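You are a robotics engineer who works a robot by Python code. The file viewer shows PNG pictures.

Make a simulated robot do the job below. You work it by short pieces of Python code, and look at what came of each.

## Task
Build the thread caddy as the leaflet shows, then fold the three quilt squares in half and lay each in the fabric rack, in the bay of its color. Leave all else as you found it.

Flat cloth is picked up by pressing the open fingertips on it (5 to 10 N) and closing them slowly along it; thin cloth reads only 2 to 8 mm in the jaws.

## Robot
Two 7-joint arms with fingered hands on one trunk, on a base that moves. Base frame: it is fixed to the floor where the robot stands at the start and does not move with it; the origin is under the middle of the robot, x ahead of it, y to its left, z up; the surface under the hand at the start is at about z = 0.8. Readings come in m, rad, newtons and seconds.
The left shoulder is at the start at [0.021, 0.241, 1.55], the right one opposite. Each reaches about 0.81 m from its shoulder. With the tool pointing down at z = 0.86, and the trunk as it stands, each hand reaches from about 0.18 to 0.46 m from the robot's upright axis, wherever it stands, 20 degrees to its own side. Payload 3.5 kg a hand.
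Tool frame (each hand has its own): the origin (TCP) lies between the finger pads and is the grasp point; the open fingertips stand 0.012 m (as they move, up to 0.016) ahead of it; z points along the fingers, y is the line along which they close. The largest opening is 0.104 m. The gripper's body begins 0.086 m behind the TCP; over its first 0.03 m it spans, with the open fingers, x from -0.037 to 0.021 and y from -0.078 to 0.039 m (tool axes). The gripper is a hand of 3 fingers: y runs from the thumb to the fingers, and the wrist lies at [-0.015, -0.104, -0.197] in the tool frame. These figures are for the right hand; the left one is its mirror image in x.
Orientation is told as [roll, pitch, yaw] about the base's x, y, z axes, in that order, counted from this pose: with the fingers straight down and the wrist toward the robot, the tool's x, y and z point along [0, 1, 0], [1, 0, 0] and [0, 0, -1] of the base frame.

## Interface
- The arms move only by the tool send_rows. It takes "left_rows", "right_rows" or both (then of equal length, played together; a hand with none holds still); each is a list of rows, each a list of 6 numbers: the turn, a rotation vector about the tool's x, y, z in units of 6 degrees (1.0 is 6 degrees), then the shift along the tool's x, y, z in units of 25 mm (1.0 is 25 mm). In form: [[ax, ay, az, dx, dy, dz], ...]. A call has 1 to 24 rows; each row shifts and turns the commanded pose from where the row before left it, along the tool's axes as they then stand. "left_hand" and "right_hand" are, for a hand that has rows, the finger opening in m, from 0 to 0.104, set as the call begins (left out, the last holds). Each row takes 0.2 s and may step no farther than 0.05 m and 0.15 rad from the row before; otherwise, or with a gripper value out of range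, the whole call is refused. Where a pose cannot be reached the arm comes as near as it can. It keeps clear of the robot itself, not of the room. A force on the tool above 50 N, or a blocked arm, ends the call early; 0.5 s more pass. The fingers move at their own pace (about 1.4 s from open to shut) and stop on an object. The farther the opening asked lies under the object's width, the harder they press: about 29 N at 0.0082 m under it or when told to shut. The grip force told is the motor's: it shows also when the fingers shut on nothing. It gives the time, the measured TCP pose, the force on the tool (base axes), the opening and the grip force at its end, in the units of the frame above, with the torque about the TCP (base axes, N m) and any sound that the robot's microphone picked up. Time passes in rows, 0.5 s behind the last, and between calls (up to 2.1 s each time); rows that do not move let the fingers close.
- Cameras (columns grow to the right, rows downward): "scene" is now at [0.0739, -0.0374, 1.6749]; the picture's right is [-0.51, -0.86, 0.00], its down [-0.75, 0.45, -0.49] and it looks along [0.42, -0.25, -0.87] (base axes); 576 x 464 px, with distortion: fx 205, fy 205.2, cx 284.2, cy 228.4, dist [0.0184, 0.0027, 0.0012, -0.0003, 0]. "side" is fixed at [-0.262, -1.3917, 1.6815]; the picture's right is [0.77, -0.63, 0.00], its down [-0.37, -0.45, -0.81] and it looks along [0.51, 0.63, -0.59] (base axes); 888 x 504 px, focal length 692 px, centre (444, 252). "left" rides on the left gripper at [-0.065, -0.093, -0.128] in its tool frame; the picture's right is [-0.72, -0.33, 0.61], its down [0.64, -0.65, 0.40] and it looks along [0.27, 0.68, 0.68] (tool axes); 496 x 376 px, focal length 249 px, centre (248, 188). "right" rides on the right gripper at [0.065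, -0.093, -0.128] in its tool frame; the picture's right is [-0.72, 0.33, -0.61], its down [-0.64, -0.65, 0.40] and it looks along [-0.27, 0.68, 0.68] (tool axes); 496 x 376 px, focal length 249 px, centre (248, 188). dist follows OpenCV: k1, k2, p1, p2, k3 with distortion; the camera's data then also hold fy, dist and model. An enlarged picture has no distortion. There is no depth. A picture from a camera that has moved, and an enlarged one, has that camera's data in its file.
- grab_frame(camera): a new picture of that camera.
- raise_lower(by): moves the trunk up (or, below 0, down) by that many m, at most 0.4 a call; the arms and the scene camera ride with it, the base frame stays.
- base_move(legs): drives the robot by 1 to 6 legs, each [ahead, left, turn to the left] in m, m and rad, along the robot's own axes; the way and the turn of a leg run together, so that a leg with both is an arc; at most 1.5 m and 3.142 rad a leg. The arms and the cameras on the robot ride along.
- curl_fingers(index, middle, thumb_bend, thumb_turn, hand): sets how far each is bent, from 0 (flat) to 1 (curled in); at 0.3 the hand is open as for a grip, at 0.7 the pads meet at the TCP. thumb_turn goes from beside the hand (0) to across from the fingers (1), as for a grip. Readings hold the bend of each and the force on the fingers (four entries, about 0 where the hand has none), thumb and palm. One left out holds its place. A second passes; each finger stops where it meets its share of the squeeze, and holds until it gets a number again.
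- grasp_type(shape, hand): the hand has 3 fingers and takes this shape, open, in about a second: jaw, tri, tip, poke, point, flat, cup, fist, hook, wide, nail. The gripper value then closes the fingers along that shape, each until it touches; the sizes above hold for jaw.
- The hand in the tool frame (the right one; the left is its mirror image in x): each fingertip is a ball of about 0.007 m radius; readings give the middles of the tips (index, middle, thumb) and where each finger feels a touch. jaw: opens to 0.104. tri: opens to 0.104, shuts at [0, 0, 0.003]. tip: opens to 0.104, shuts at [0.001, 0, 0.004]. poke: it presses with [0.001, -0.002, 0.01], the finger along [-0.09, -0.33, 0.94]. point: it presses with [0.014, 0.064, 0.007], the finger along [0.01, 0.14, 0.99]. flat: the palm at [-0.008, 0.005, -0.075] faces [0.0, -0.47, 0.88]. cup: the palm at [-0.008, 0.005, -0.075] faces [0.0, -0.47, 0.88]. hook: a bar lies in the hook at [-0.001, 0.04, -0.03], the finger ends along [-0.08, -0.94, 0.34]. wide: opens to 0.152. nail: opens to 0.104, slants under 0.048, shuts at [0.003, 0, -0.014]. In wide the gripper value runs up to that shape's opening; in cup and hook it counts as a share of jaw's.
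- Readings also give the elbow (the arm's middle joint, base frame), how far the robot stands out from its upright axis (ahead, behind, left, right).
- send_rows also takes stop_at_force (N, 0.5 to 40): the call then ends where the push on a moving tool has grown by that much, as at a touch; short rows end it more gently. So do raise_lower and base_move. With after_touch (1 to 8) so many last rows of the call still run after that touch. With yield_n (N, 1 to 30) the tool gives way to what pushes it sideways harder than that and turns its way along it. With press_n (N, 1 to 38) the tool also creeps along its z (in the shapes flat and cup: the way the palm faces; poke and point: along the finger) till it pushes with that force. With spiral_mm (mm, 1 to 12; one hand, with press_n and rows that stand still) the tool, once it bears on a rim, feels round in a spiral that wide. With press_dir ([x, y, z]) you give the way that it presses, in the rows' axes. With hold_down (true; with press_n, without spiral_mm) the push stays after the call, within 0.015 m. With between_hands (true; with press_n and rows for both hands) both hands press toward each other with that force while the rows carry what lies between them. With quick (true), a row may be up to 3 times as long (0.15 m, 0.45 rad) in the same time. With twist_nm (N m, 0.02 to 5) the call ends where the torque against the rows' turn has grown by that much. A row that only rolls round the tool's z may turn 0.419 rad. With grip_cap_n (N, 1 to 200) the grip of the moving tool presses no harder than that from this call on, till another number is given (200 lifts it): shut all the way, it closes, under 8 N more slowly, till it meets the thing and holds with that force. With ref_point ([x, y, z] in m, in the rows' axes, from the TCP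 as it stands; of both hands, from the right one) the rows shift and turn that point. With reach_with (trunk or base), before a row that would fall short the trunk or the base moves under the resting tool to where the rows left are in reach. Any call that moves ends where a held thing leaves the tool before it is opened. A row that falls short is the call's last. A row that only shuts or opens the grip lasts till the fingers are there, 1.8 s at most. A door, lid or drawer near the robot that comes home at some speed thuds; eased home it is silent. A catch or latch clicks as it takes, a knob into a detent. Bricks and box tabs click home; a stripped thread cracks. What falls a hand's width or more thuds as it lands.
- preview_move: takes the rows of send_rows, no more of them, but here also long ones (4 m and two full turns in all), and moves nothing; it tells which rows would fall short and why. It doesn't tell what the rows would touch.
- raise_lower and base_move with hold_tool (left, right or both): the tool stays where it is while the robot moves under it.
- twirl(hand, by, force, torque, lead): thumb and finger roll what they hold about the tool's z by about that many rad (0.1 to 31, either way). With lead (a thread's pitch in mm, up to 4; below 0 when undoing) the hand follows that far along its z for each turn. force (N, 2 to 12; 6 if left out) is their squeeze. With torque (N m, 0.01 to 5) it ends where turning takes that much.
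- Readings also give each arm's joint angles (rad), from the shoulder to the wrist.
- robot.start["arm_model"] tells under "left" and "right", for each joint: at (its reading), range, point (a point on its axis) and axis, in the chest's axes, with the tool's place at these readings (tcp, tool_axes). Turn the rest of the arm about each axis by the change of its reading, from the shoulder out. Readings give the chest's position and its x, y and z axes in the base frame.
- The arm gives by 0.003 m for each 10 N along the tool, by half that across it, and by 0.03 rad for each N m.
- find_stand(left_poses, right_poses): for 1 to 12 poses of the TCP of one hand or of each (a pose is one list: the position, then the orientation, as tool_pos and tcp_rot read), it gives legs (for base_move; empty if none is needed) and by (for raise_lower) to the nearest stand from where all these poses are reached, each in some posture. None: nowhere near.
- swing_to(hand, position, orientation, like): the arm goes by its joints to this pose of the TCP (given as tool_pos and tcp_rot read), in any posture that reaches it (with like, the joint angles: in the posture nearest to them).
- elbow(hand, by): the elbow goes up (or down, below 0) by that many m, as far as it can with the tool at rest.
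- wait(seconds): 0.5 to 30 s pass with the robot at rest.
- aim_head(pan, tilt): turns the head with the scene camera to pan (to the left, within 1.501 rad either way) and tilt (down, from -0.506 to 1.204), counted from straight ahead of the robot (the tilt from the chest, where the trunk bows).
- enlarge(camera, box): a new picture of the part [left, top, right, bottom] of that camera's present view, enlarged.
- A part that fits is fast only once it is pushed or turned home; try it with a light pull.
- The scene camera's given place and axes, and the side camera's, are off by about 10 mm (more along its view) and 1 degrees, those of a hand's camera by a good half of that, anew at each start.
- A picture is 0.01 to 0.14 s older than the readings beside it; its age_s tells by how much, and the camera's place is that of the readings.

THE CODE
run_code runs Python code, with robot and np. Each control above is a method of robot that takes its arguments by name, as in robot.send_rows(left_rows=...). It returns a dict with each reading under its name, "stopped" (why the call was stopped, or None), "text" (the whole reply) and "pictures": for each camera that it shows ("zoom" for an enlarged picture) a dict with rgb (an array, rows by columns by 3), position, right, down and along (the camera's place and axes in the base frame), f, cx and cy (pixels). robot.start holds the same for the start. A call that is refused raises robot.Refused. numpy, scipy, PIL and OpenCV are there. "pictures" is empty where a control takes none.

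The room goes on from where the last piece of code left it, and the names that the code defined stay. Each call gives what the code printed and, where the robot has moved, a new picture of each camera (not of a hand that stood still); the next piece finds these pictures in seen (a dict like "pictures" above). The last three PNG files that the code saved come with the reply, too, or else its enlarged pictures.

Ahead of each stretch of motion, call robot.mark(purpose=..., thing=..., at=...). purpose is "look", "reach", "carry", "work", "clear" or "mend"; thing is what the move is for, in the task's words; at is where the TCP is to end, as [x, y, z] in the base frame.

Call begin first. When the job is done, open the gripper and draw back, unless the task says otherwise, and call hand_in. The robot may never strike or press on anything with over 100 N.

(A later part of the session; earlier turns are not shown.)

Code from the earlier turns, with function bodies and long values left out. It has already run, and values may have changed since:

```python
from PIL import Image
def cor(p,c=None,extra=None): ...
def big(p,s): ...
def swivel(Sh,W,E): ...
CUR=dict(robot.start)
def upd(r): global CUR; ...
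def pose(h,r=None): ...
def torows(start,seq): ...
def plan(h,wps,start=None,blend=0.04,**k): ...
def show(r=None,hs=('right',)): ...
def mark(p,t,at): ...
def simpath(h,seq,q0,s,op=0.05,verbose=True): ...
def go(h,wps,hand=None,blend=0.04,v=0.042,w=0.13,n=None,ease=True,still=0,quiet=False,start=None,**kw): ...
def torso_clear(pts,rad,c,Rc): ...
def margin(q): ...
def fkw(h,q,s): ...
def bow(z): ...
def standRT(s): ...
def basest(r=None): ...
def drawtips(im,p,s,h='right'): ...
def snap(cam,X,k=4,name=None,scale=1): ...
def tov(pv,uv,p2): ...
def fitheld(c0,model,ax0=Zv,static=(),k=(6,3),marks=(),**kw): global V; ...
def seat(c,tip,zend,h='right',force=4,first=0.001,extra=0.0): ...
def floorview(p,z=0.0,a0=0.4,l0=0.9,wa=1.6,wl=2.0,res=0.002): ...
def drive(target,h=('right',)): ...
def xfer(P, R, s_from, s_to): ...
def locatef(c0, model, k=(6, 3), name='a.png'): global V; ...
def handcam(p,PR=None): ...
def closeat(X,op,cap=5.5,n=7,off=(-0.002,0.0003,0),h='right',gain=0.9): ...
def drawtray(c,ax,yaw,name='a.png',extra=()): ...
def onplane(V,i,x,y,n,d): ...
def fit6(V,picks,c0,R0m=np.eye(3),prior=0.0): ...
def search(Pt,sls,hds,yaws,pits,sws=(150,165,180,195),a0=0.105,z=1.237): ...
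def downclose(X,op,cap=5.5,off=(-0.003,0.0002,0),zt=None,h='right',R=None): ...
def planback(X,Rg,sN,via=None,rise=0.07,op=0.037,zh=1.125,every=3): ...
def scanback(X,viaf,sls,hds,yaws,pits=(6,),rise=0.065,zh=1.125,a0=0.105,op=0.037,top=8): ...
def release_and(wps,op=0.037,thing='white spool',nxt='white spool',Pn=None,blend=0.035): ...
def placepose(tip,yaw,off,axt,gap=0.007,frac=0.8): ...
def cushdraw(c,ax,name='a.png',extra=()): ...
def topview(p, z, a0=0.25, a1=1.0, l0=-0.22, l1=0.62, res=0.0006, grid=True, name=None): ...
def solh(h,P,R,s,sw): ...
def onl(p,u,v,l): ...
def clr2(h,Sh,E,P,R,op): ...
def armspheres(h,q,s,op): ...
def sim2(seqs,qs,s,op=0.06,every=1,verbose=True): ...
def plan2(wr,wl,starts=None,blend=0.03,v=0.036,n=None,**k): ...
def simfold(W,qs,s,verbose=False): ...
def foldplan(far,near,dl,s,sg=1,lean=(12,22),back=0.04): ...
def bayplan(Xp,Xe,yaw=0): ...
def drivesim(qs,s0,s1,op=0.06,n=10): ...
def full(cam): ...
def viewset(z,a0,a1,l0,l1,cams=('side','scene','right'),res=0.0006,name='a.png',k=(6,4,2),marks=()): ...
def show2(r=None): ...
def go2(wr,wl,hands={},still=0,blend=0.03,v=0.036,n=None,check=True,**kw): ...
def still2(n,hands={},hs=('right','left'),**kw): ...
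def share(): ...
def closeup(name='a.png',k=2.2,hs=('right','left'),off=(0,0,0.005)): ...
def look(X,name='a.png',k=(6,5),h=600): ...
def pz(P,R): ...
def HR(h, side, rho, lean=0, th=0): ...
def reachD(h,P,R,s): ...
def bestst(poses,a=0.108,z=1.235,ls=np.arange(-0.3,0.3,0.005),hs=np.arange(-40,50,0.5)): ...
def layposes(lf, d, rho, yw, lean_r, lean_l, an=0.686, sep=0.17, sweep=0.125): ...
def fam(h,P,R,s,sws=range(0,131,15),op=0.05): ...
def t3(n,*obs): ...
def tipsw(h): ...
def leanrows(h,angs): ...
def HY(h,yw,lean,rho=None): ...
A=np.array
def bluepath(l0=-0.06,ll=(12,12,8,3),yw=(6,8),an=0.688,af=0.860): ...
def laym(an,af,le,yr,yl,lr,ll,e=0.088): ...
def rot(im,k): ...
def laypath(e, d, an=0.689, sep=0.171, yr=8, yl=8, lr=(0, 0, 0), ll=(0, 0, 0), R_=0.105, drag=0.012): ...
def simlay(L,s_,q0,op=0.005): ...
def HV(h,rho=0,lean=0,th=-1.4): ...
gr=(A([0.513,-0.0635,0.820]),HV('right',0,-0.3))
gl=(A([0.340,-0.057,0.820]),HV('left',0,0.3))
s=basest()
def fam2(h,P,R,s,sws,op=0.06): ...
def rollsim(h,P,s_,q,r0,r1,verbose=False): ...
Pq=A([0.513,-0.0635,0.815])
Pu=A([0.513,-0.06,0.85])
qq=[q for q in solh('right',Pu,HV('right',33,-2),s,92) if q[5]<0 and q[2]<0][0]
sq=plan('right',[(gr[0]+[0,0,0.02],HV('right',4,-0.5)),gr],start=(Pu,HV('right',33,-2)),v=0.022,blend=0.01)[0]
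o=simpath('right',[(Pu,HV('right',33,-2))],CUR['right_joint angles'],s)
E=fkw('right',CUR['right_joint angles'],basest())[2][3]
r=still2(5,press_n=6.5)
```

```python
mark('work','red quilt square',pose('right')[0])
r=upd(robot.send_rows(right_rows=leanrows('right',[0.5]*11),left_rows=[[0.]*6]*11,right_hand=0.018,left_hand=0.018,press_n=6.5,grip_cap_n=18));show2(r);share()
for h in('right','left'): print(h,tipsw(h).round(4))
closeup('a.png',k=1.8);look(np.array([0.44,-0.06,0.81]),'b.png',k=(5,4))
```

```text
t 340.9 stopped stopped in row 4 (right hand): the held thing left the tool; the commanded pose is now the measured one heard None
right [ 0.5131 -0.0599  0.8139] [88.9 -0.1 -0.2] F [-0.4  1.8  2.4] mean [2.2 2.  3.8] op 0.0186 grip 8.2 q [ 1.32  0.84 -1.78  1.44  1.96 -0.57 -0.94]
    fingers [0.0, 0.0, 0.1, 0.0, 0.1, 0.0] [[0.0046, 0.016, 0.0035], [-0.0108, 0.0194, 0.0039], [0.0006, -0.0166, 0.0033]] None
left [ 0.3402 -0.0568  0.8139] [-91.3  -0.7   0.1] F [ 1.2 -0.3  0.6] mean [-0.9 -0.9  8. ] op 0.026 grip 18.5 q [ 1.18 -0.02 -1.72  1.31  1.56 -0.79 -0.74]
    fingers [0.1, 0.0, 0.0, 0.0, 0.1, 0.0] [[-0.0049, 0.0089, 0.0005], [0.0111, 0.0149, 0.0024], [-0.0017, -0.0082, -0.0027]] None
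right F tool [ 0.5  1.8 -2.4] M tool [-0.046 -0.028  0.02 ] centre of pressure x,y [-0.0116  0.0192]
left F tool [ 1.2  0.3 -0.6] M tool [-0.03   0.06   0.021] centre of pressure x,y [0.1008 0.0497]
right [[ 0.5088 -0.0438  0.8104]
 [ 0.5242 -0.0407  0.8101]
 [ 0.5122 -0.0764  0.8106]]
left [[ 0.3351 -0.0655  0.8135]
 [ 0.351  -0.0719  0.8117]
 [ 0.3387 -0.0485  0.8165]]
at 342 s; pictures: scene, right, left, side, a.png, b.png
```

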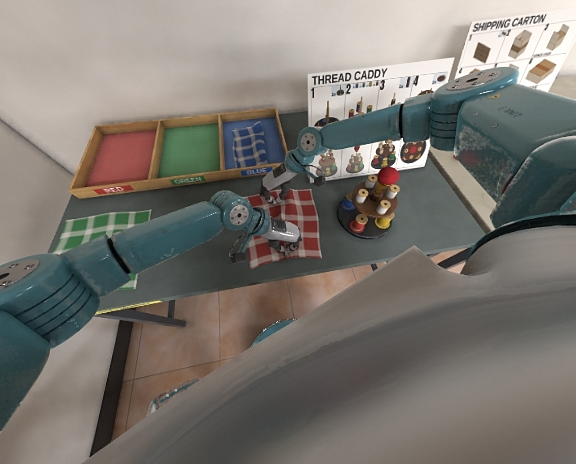

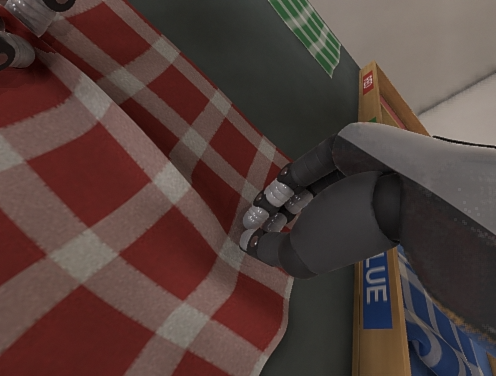

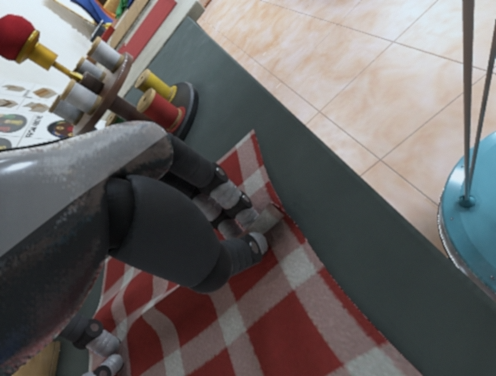

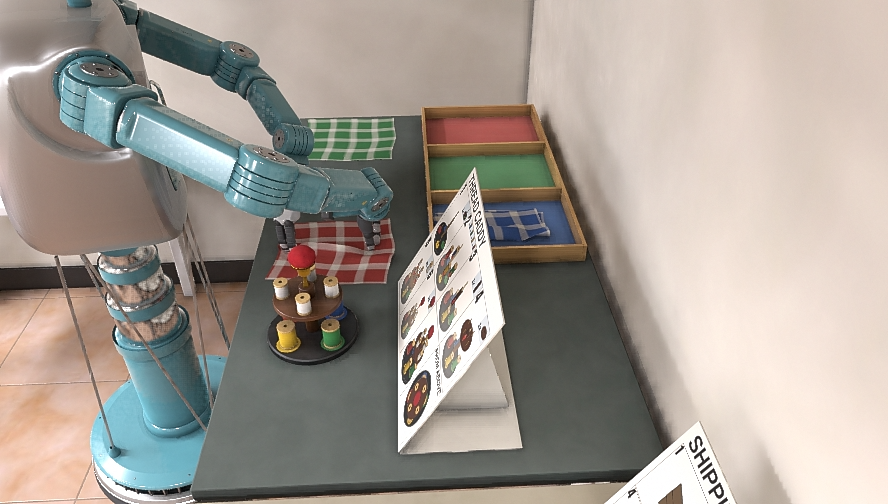

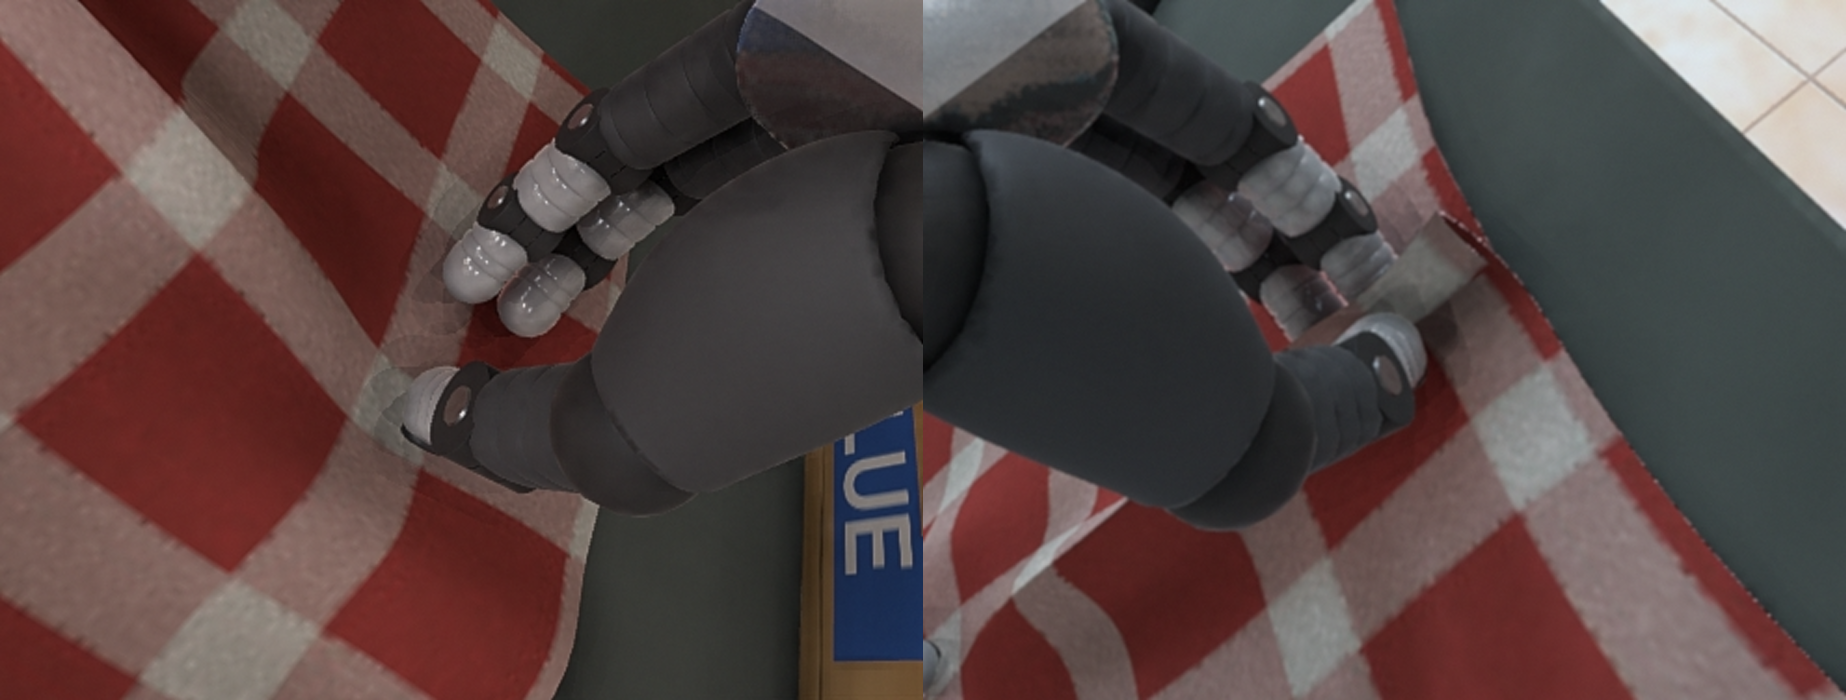

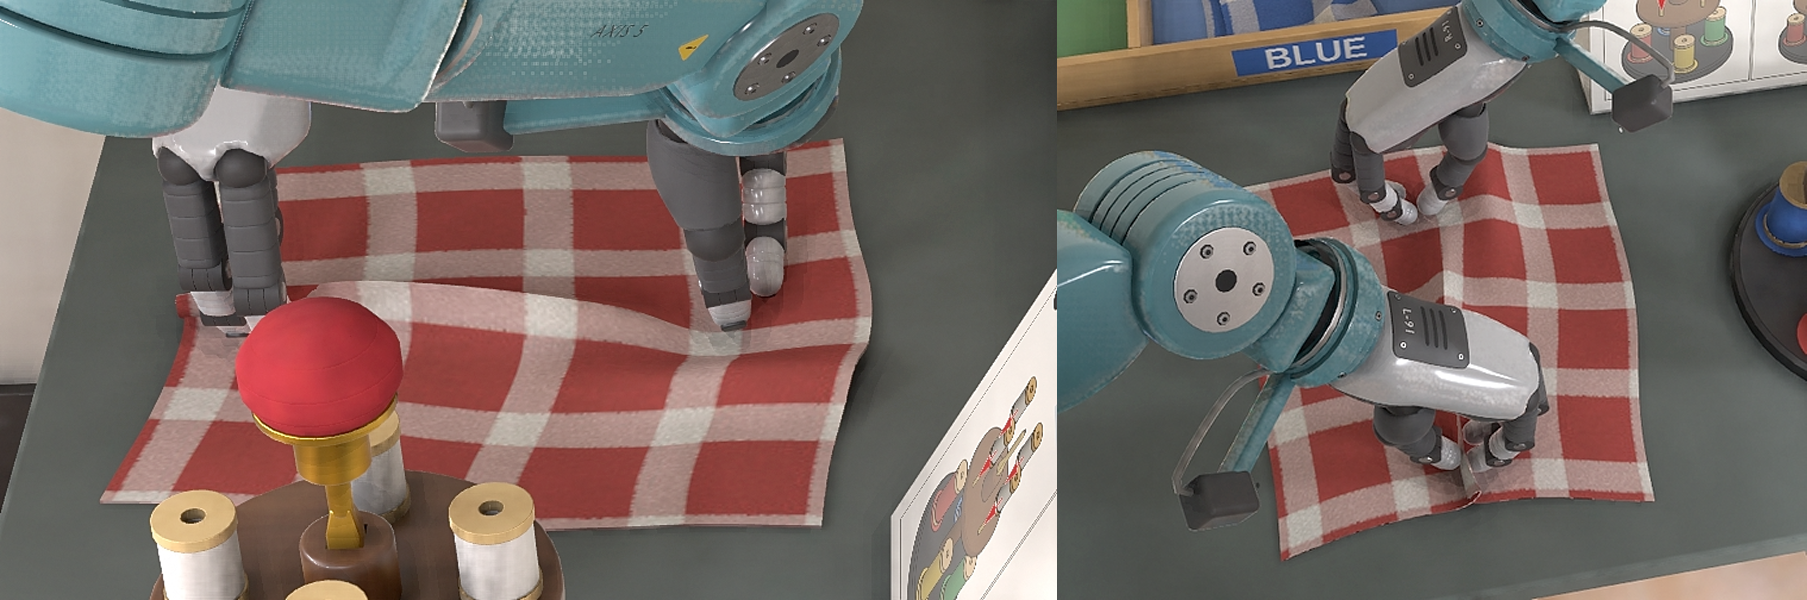

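```python
mark('mend','red quilt square',A([0.513,-0.063,0.814]))
r=go('right',[(A([0.513,-0.063,0.842]),HV('right',0,0))],v=0.02)
r=still2(2,hands={'right':0.06},hs=('right',))
viewset(0.803,0.27,0.60,-0.21,0.10,cams=('side','scene','right'),name='a.png',k=(6,4,2),res=0.00055,marks=[(0.513,-0.063)])
look(np.array([0.46,-0.06,0.81]),'b.png',k=(5,4))
```

```text
t 342.6 stopped stopped in row 3 (left hand): the held thing left the tool; the commanded pose is now the measured one stand [ 0.0115 -0.0163 20.      1.2358]
right P [ 0.515  -0.0627  0.8169] ypr [88.9  0.1 -0.1] F [0.1 0.8 0.1] op 0.015 grip 0.1 
   q [1.316, 0.843, -1.773, 1.442, 1.955, -0.581, -0.942] E [ 0.3749 -0.3606  1.1505] sw 102 D 0.475 clr (np.float64(0.054988559928050455), 'cush')
   fingers [0.0, 0.0, 0.0, 0.1, 0.1, 0.0] [[0.0059, 0.0163, 0.0039], [-0.0109, 0.0153, 0.004], [0.0006, -0.0166, 0.0033]]
{"right joints allow a turn about the tool's z of": [0.175, -1.571], 'stopped in row 3 (left hand)': 'the held thing left the tool; the commanded pose is now the measured one'}
   miss mm [  2.    0.3 -25.1]
t 344.2 stopped None heard None
right [ 0.5147 -0.063   0.8164] [89.   0.2 -0.1] F [-0.7  0.3  2.8] mean [0.1 0.6 0.5] op 0.0621 grip 0.1 q [ 1.32  0.84 -1.78  1.44  1.95 -0.58 -0.94]
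    fingers [0.1, 0.1, 0.0, 0.1, 0.1, 0.0] [[0.0053, 0.0366, 0.004], [-0.0107, 0.0374, 0.004], [0.0, -0.038, 0.0031]] None
left [ 0.3405 -0.0571  0.8141] [-91.5  -0.7  -0.1] F [-0.1 -0.7  0.6] mean [-0.  0. -0.] op 0.0197 grip 0.1 q [ 1.18 -0.03 -1.72  1.31  1.56 -0.79 -0.74]
    fingers [0.1, 0.0, 0.0, 0.1, 0.0, 0.1] [[-0.0062, 0.0166, 0.0044], [0.0113, 0.0157, 0.0035], [0.0004, -0.017, 0.0027]] None
at 344 s; pictures: scene, right, left, side, a.png, b.png
```

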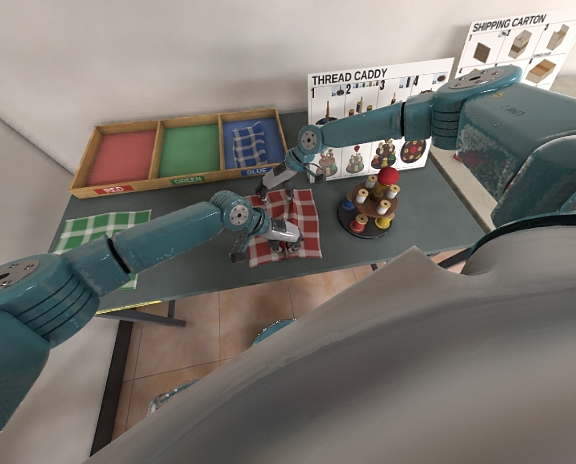

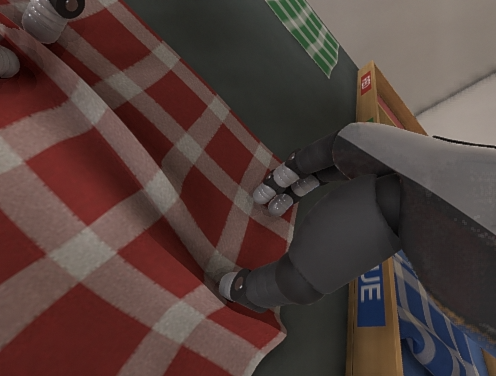

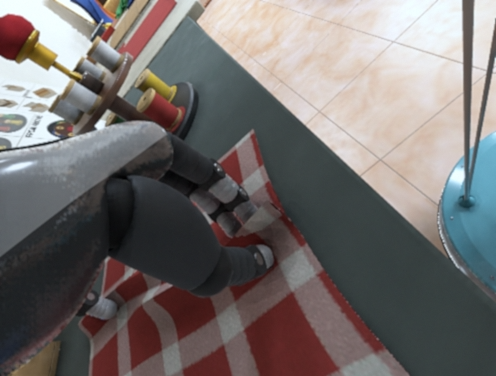

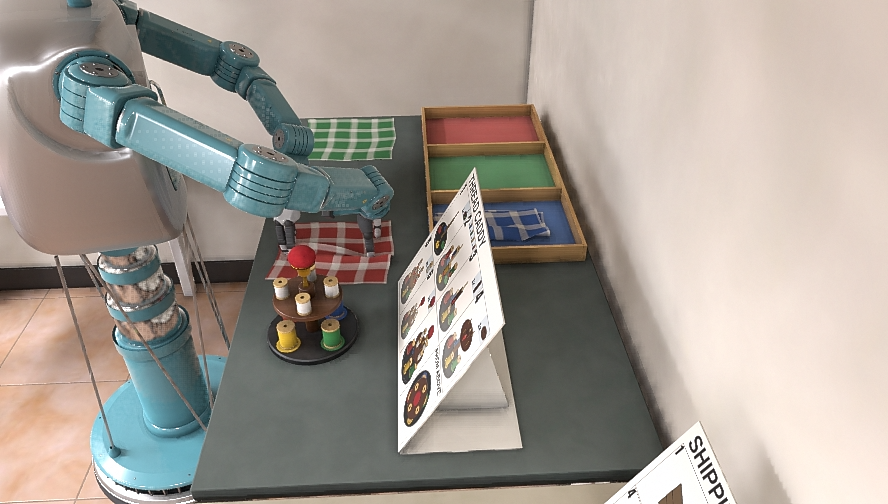

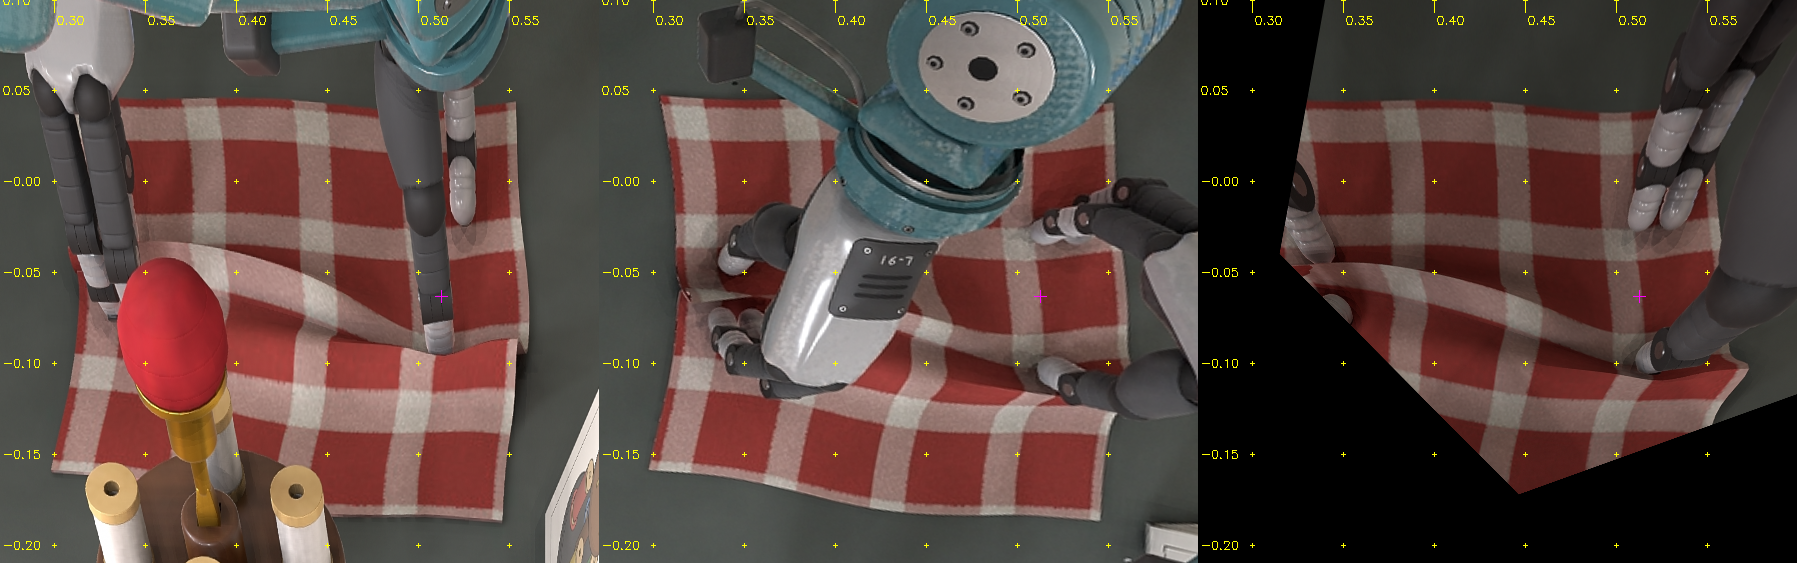

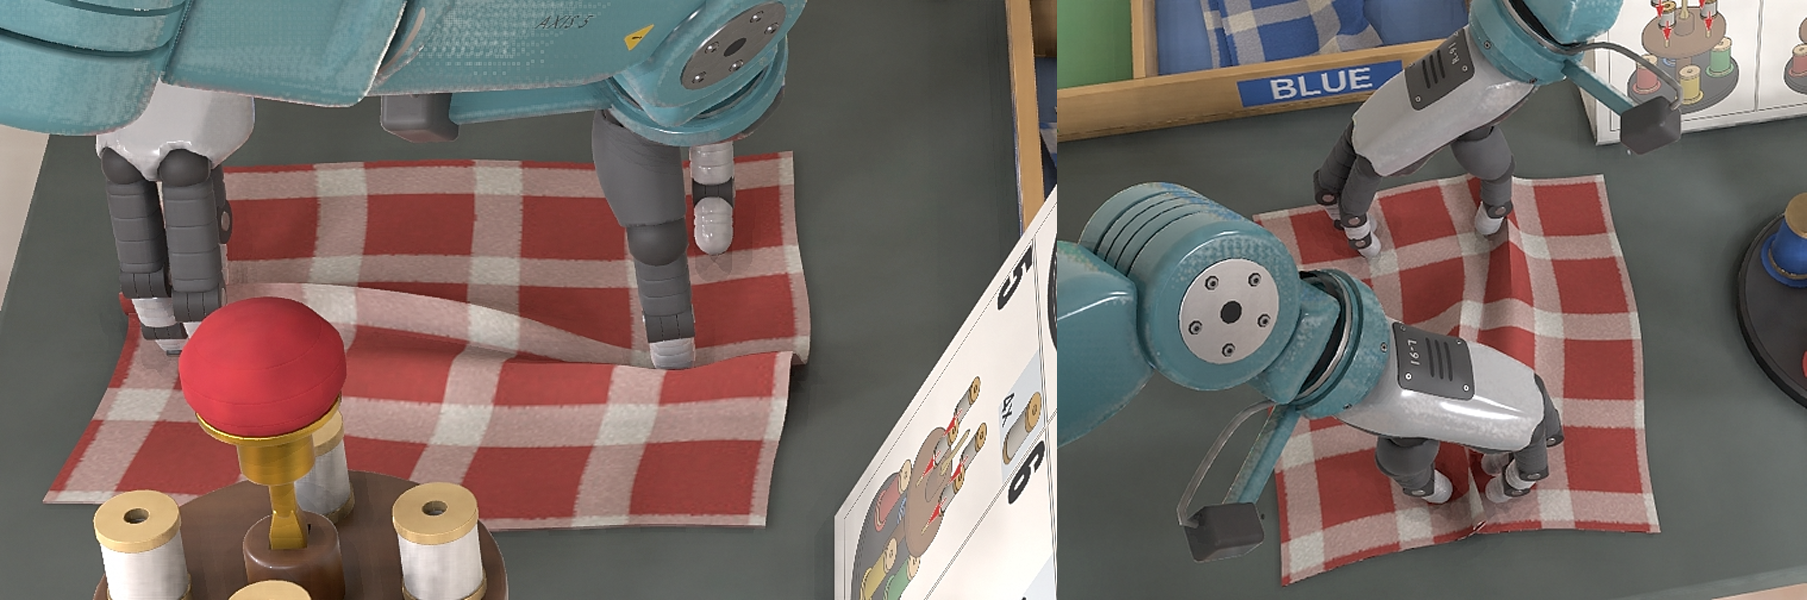

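```python
gr=(A([0.513,-0.0805,0.820]),HV('right',0,0.2,-5))
wr=[(A([0.514,-0.063,0.845]),HV('right',0,0.2)),(A([0.513,-0.0805,0.845]),gr[1]),gr]
mark('mend','red quilt square',gr[0])
r=go2(wr,[],v=0.018,blend=0.008)
assert r['stopped'] is None
r=still2(5,hs=('right',),press_n=7.5);share()
print(tipsw('right').round(4))
closeup('a.png',k=1.6);look(np.array([0.46,-0.06,0.81]),'b.png',k=(5,4))
```

```text
{'err': 0.0, 'clr': 0.05, 'torso': 0.203, 'arms': 0.086, 'margin': 0.756, 'q6': 0.54, 'D': 0.472}
t 346.1 stopped None heard None
right [ 0.5117 -0.0813  0.8187] [84.9  0.1 -0.2] F [-0.6  0.4  0.4] mean [0] op 0.0602 grip 0.0 q [ 1.32  0.91 -1.78  1.52  1.89 -0.54 -0.84]
    fingers [0.0, 0.0, 0.1, 0.0, 0.0, 0.0] [[0.0053, 0.0366, 0.004], [-0.0107, 0.0374, 0.004], [-0.0002, -0.0385, 0.0016]] None
left [ 0.3406 -0.057   0.814 ] [-91.5  -0.7  -0.1] F [-0.1  0.   0.3] mean [0] op 0.0197 grip 0.2 q [ 1.18 -0.03 -1.72  1.31  1.56 -0.79 -0.74]
    fingers [0.0, 0.0, 0.0, 0.0, 0.1, 0.0] [[-0.0062, 0.0166, 0.0044], [0.0113, 0.0157, 0.0035], [0.0004, -0.017, 0.0027]] None
   miss {'right': array([-1.3, -0.8, -1.3])}
t 347.2 stopped None heard None
right [ 0.5118 -0.0798  0.8126] [85.  -0.2 -0.3] F [-1.8 -1.2  5.7] mean [-0.6 -0.4  1.9] op 0.0602 grip 0.0 q [ 1.3   0.9  -1.78  1.5   1.9  -0.53 -0.86]
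    fingers [0.0, 0.0, 0.0, 0.1, 0.0, 0.0] [[0.0053, 0.0366, 0.004], [-0.0104, 0.0371, 0.0027], [0.0, -0.0381, 0.0032]] None
left [ 0.3403 -0.0571  0.8141] [-91.5  -0.7  -0.1] F [0.2 0.8 0.2] mean [ 0.1 -0.   0.1] op 0.0197 grip 0.0 q [ 1.18 -0.03 -1.72  1.31  1.56 -0.79 -0.74]
    fingers [0.1, 0.1, 0.0, 0.1, 0.0, 0.1] [[-0.0062, 0.0166, 0.0044], [0.0113, 0.0157, 0.0035], [0.0004, -0.017, 0.0027]] None
right F tool [ 1.6 -1.3 -5.7] M tool [ 0.143 -0.018 -0.011] centre of pressure x,y [-0.0032 -0.025 ]
left F tool [ 0.2 -0.8 -0.2] M tool [ 0.002 -0.014 -0.   ] centre of pressure x,y [-0.0669 -0.0088]
[[ 0.5097 -0.0429  0.8087]
 [ 0.5254 -0.0438  0.8101]
 [ 0.5085 -0.1178  0.8093]]
at 347 s; pictures: scene, right, side, a.png, b.png
```

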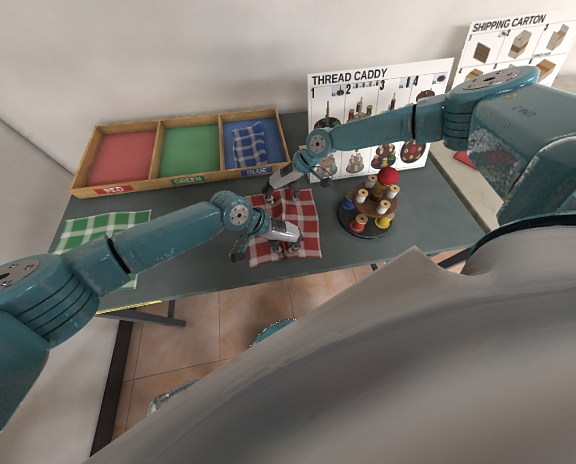

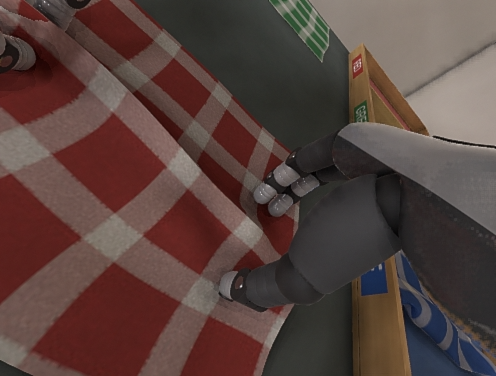

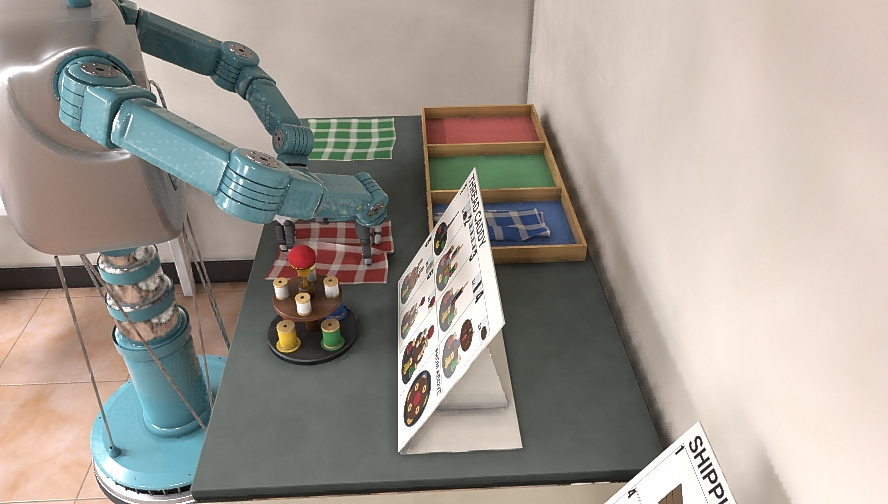

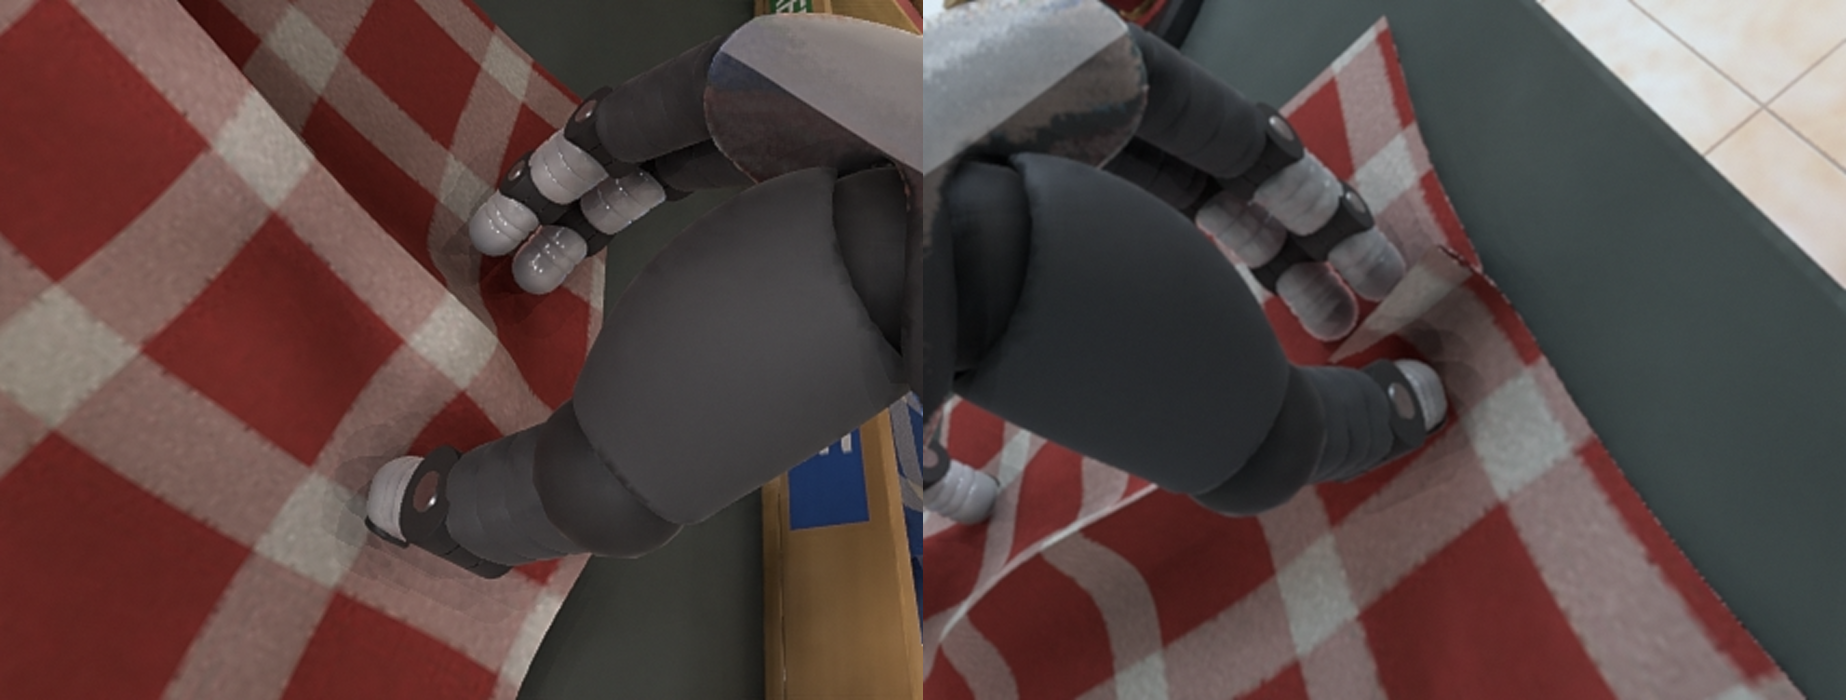

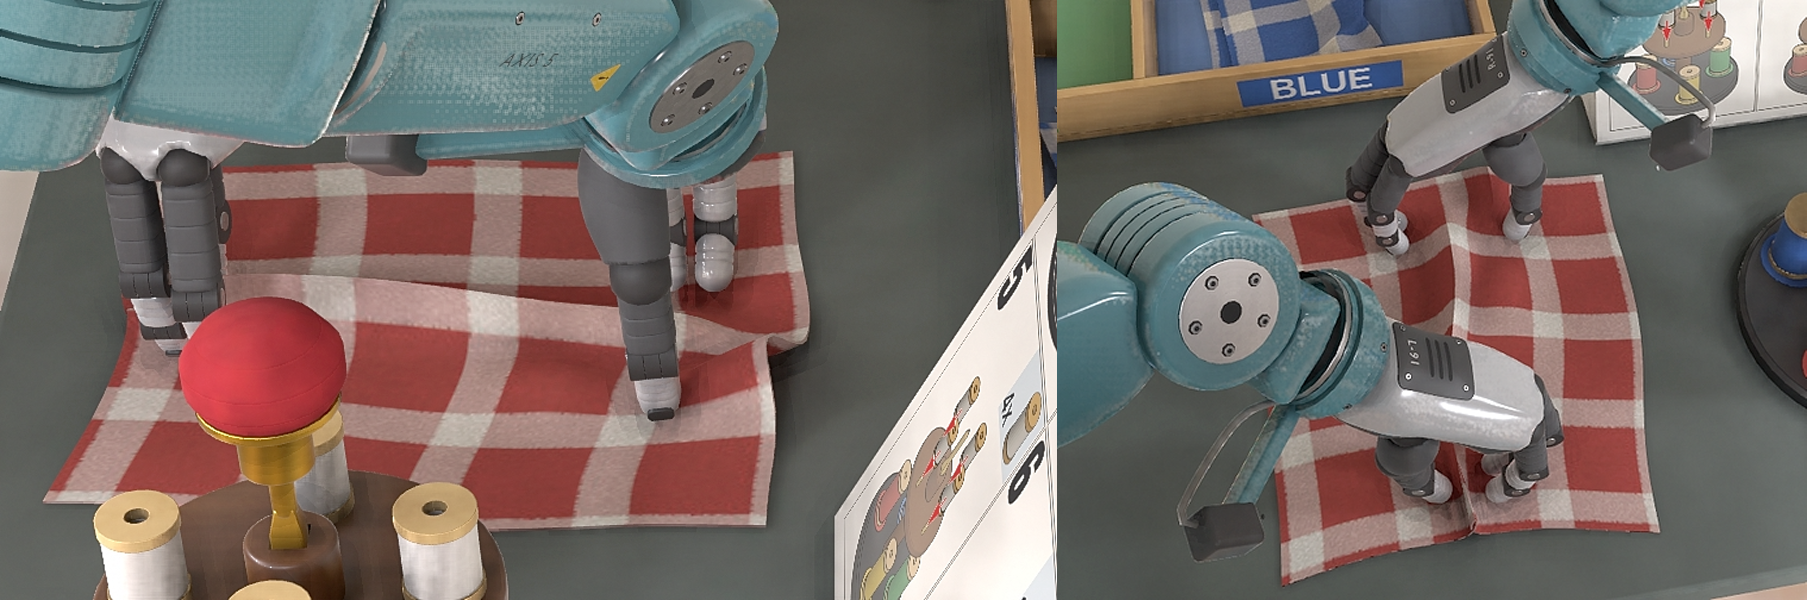

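```python
mark('work','red quilt square',pose('right')[0])
r=upd(robot.send_rows(right_rows=leanrows('right',[0.5]*8),right_hand=0.0,press_n=6.5,grip_cap_n=18));show2(r)
P,R=pose('right')
r=upd(robot.send_rows(right_rows=torows((P,R),[(P+[0,0,0.002],R),(P+[0,0,0.004],R)]),right_hand=0.018));show2(r)
for h in('right','left'): print(h,tipsw(h).round(4))
closeup('a.png',k=1.6);look(np.array([0.46,-0.06,0.81]),'b.png',k=(5,4))
```

```text
t 349.3 stopped None heard None
right [ 0.5134 -0.0797  0.8133] [84.8  0.1 -0.5] F [0.7 0.7 5.5] mean [0.6 1.1 6.8] op 0.0427 grip 16.4 q [ 1.31  0.9  -1.78  1.5   1.88 -0.53 -0.84]
    fingers [0.0, 0.0, 0.1, 0.1, 0.0, 0.0] [[0.0062, 0.0279, 0.0044], [-0.0114, 0.037, 0.0036], [0.0007, -0.0228, 0.0027]] None
left [ 0.3402 -0.057   0.814 ] [-91.5  -0.7  -0.1] F [0.3 0.8 0.4] mean [-0.1 -0.   0.2] op 0.0197 grip 0.0 q [ 1.18 -0.03 -1.72  1.31  1.56 -0.79 -0.74]
    fingers [0.1, 0.0, 0.0, 0.0, 0.0, 0.1] [[-0.0062, 0.0166, 0.0044], [0.0113, 0.0157, 0.0035], [0.0004, -0.017, 0.0027]] None
t 350.2 stopped None heard None
right [ 0.5116 -0.0797  0.8142] [84.8  0.5 -0.2] F [-0.2  0.1  0. ] mean [0] op 0.0217 grip 17.7 q [ 1.31  0.9  -1.78  1.5   1.88 -0.54 -0.83]
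    fingers [0.0, 0.1, 0.0, 0.0, 0.0, 0.0] [[0.0061, 0.0134, 0.0022], [-0.0109, 0.02, 0.002], [0.0022, -0.0018, -0.0034]] None
left [ 0.3406 -0.057   0.8141] [-91.5  -0.7  -0.1] F [0.4 0.1 0.2] mean [0] op 0.0197 grip 0.1 q [ 1.18 -0.03 -1.72  1.31  1.56 -0.79 -0.74]
    fingers [0.0, 0.0, 0.0, 0.0, 0.0, 0.0] [[-0.0062, 0.0166, 0.0044], [0.0113, 0.0157, 0.0035], [0.0004, -0.017, 0.0027]] None
right [[ 0.5068 -0.0658  0.8119]
 [ 0.5243 -0.0608  0.8121]
 [ 0.5093 -0.0812  0.8176]]
left [[ 0.3339 -0.0735  0.8099]
 [ 0.3514 -0.073   0.8108]
 [ 0.3414 -0.0401  0.8112]]
at 351 s; pictures: scene, right, side, a.png, b.png
```

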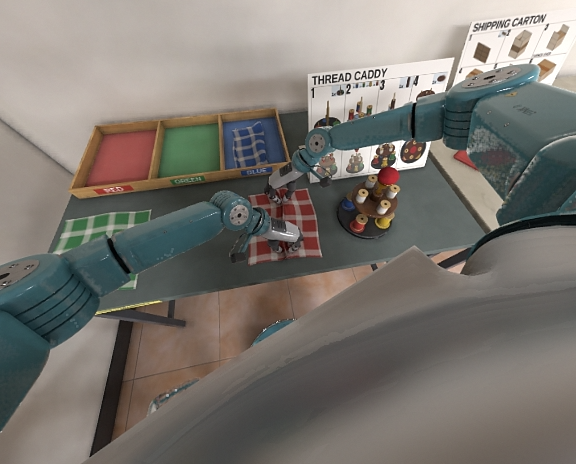

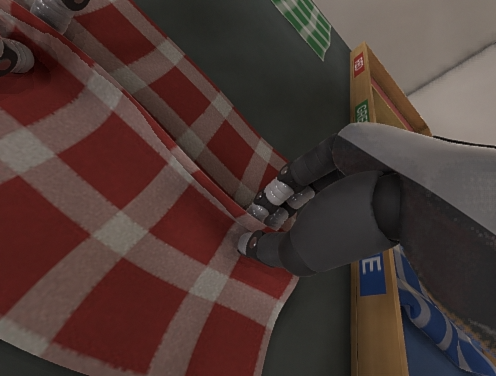

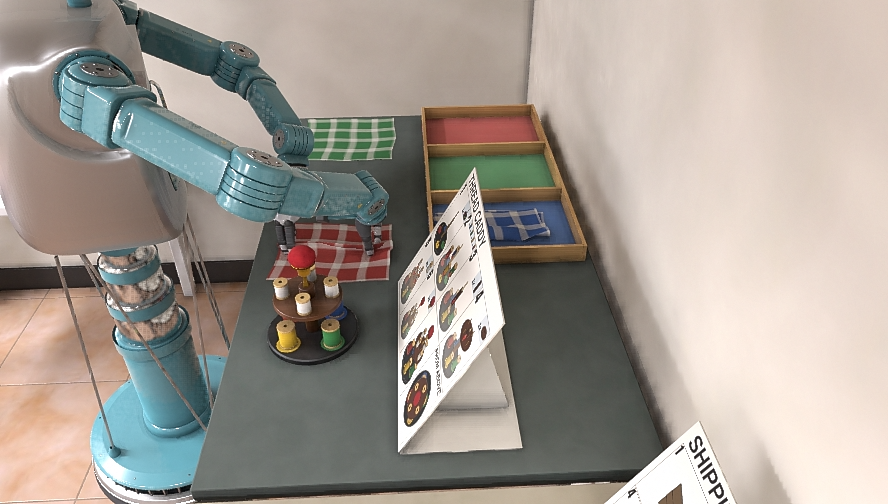

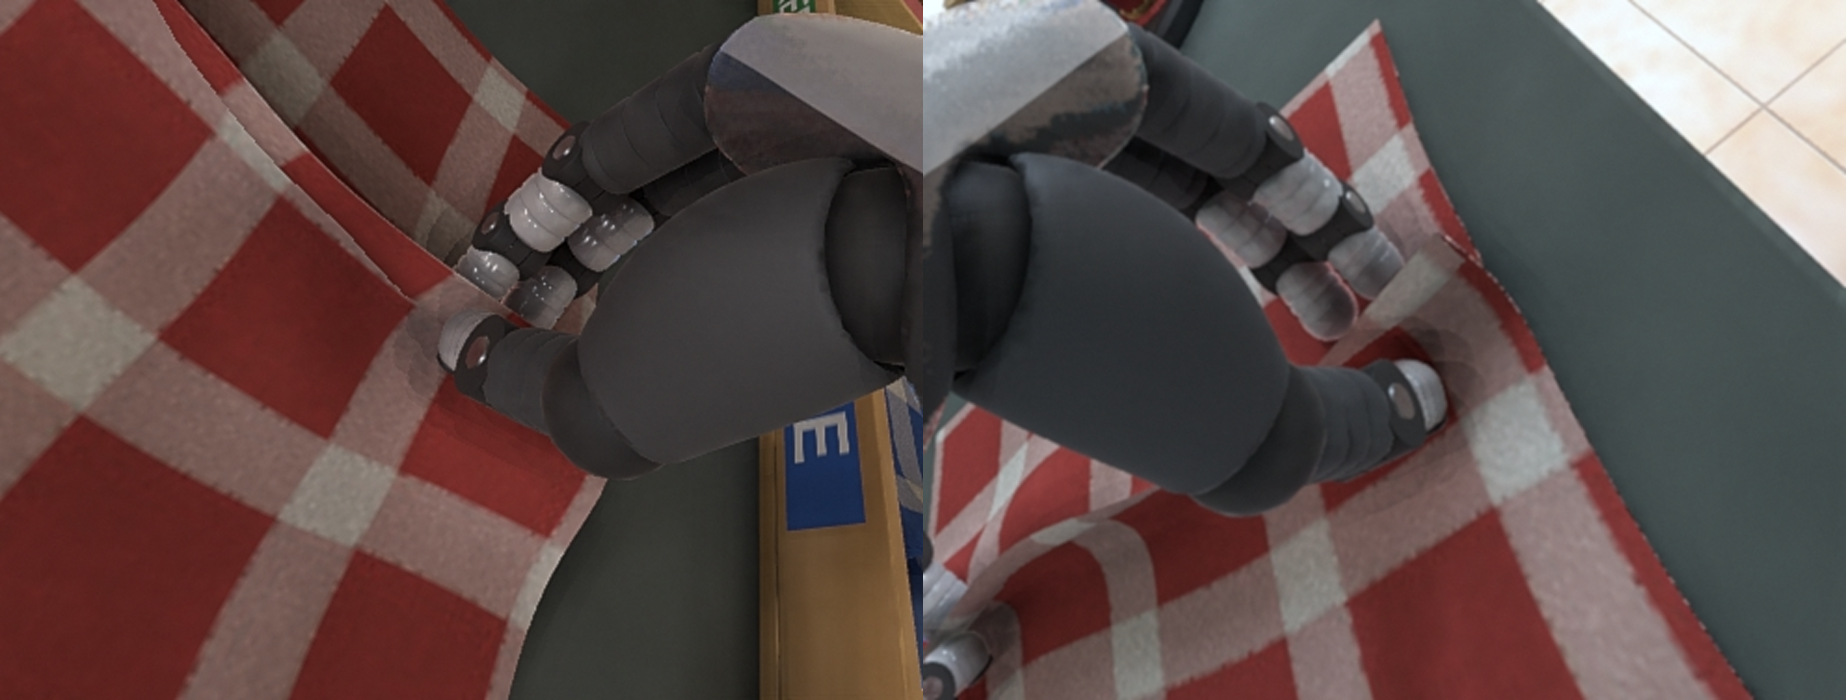

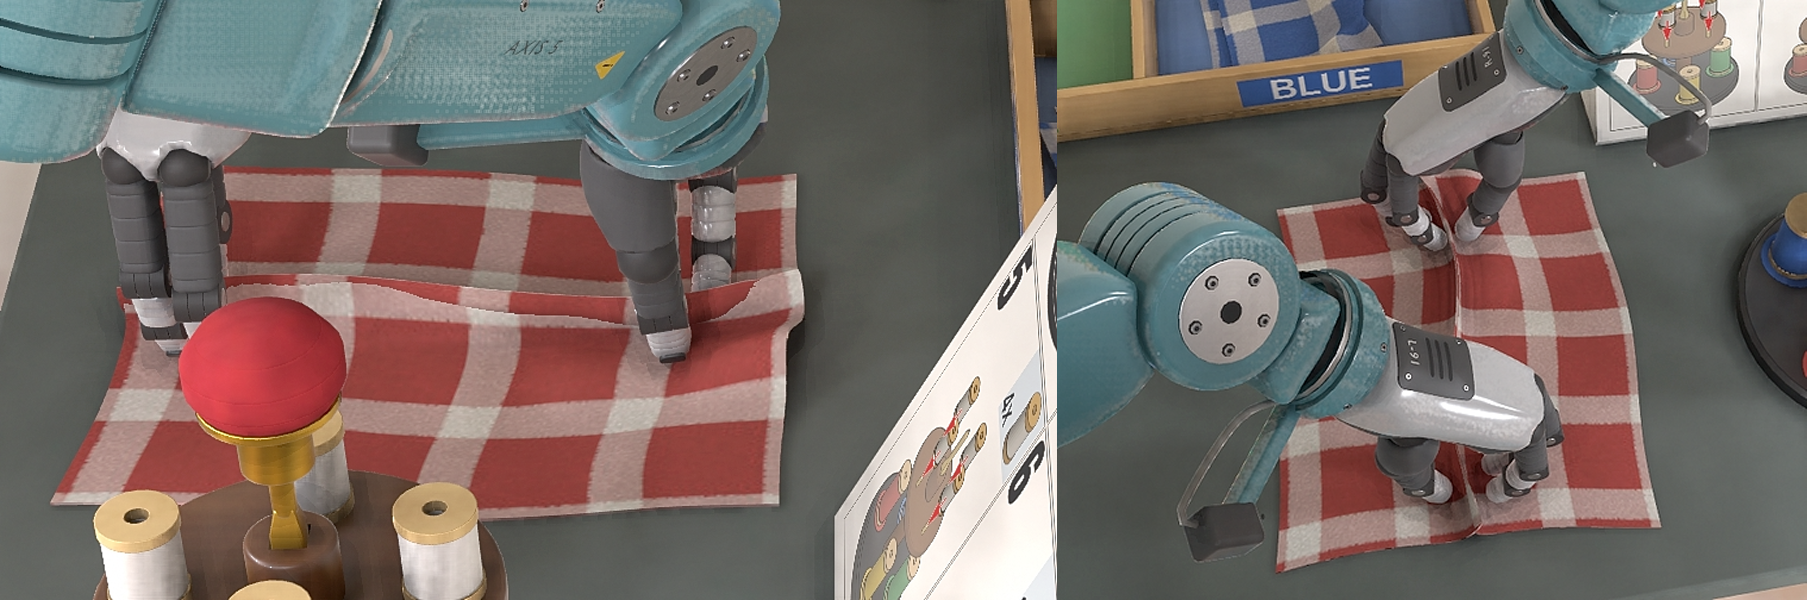

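```python
pS=cor(snap('side',np.array([0.44,-0.07,0.82]),6));pC=cor(snap('scene',np.array([0.44,-0.07,0.82]),5));pR=cor(snap('right',np.array([0.47,-0.07,0.82]),1.6));pL=cor(snap('left',np.array([0.36,-0.06,0.82]),1.4))
Image.fromarray(big(pS,1.5)).save('a.png');Image.fromarray(big(pC,1.8)).save('b.png');Image.fromarray(np.hstack([big(pL,2),big(pR,2)])).save('c.png')
```

```text
at 351 s; pictures: a.png, b.png, c.png
```

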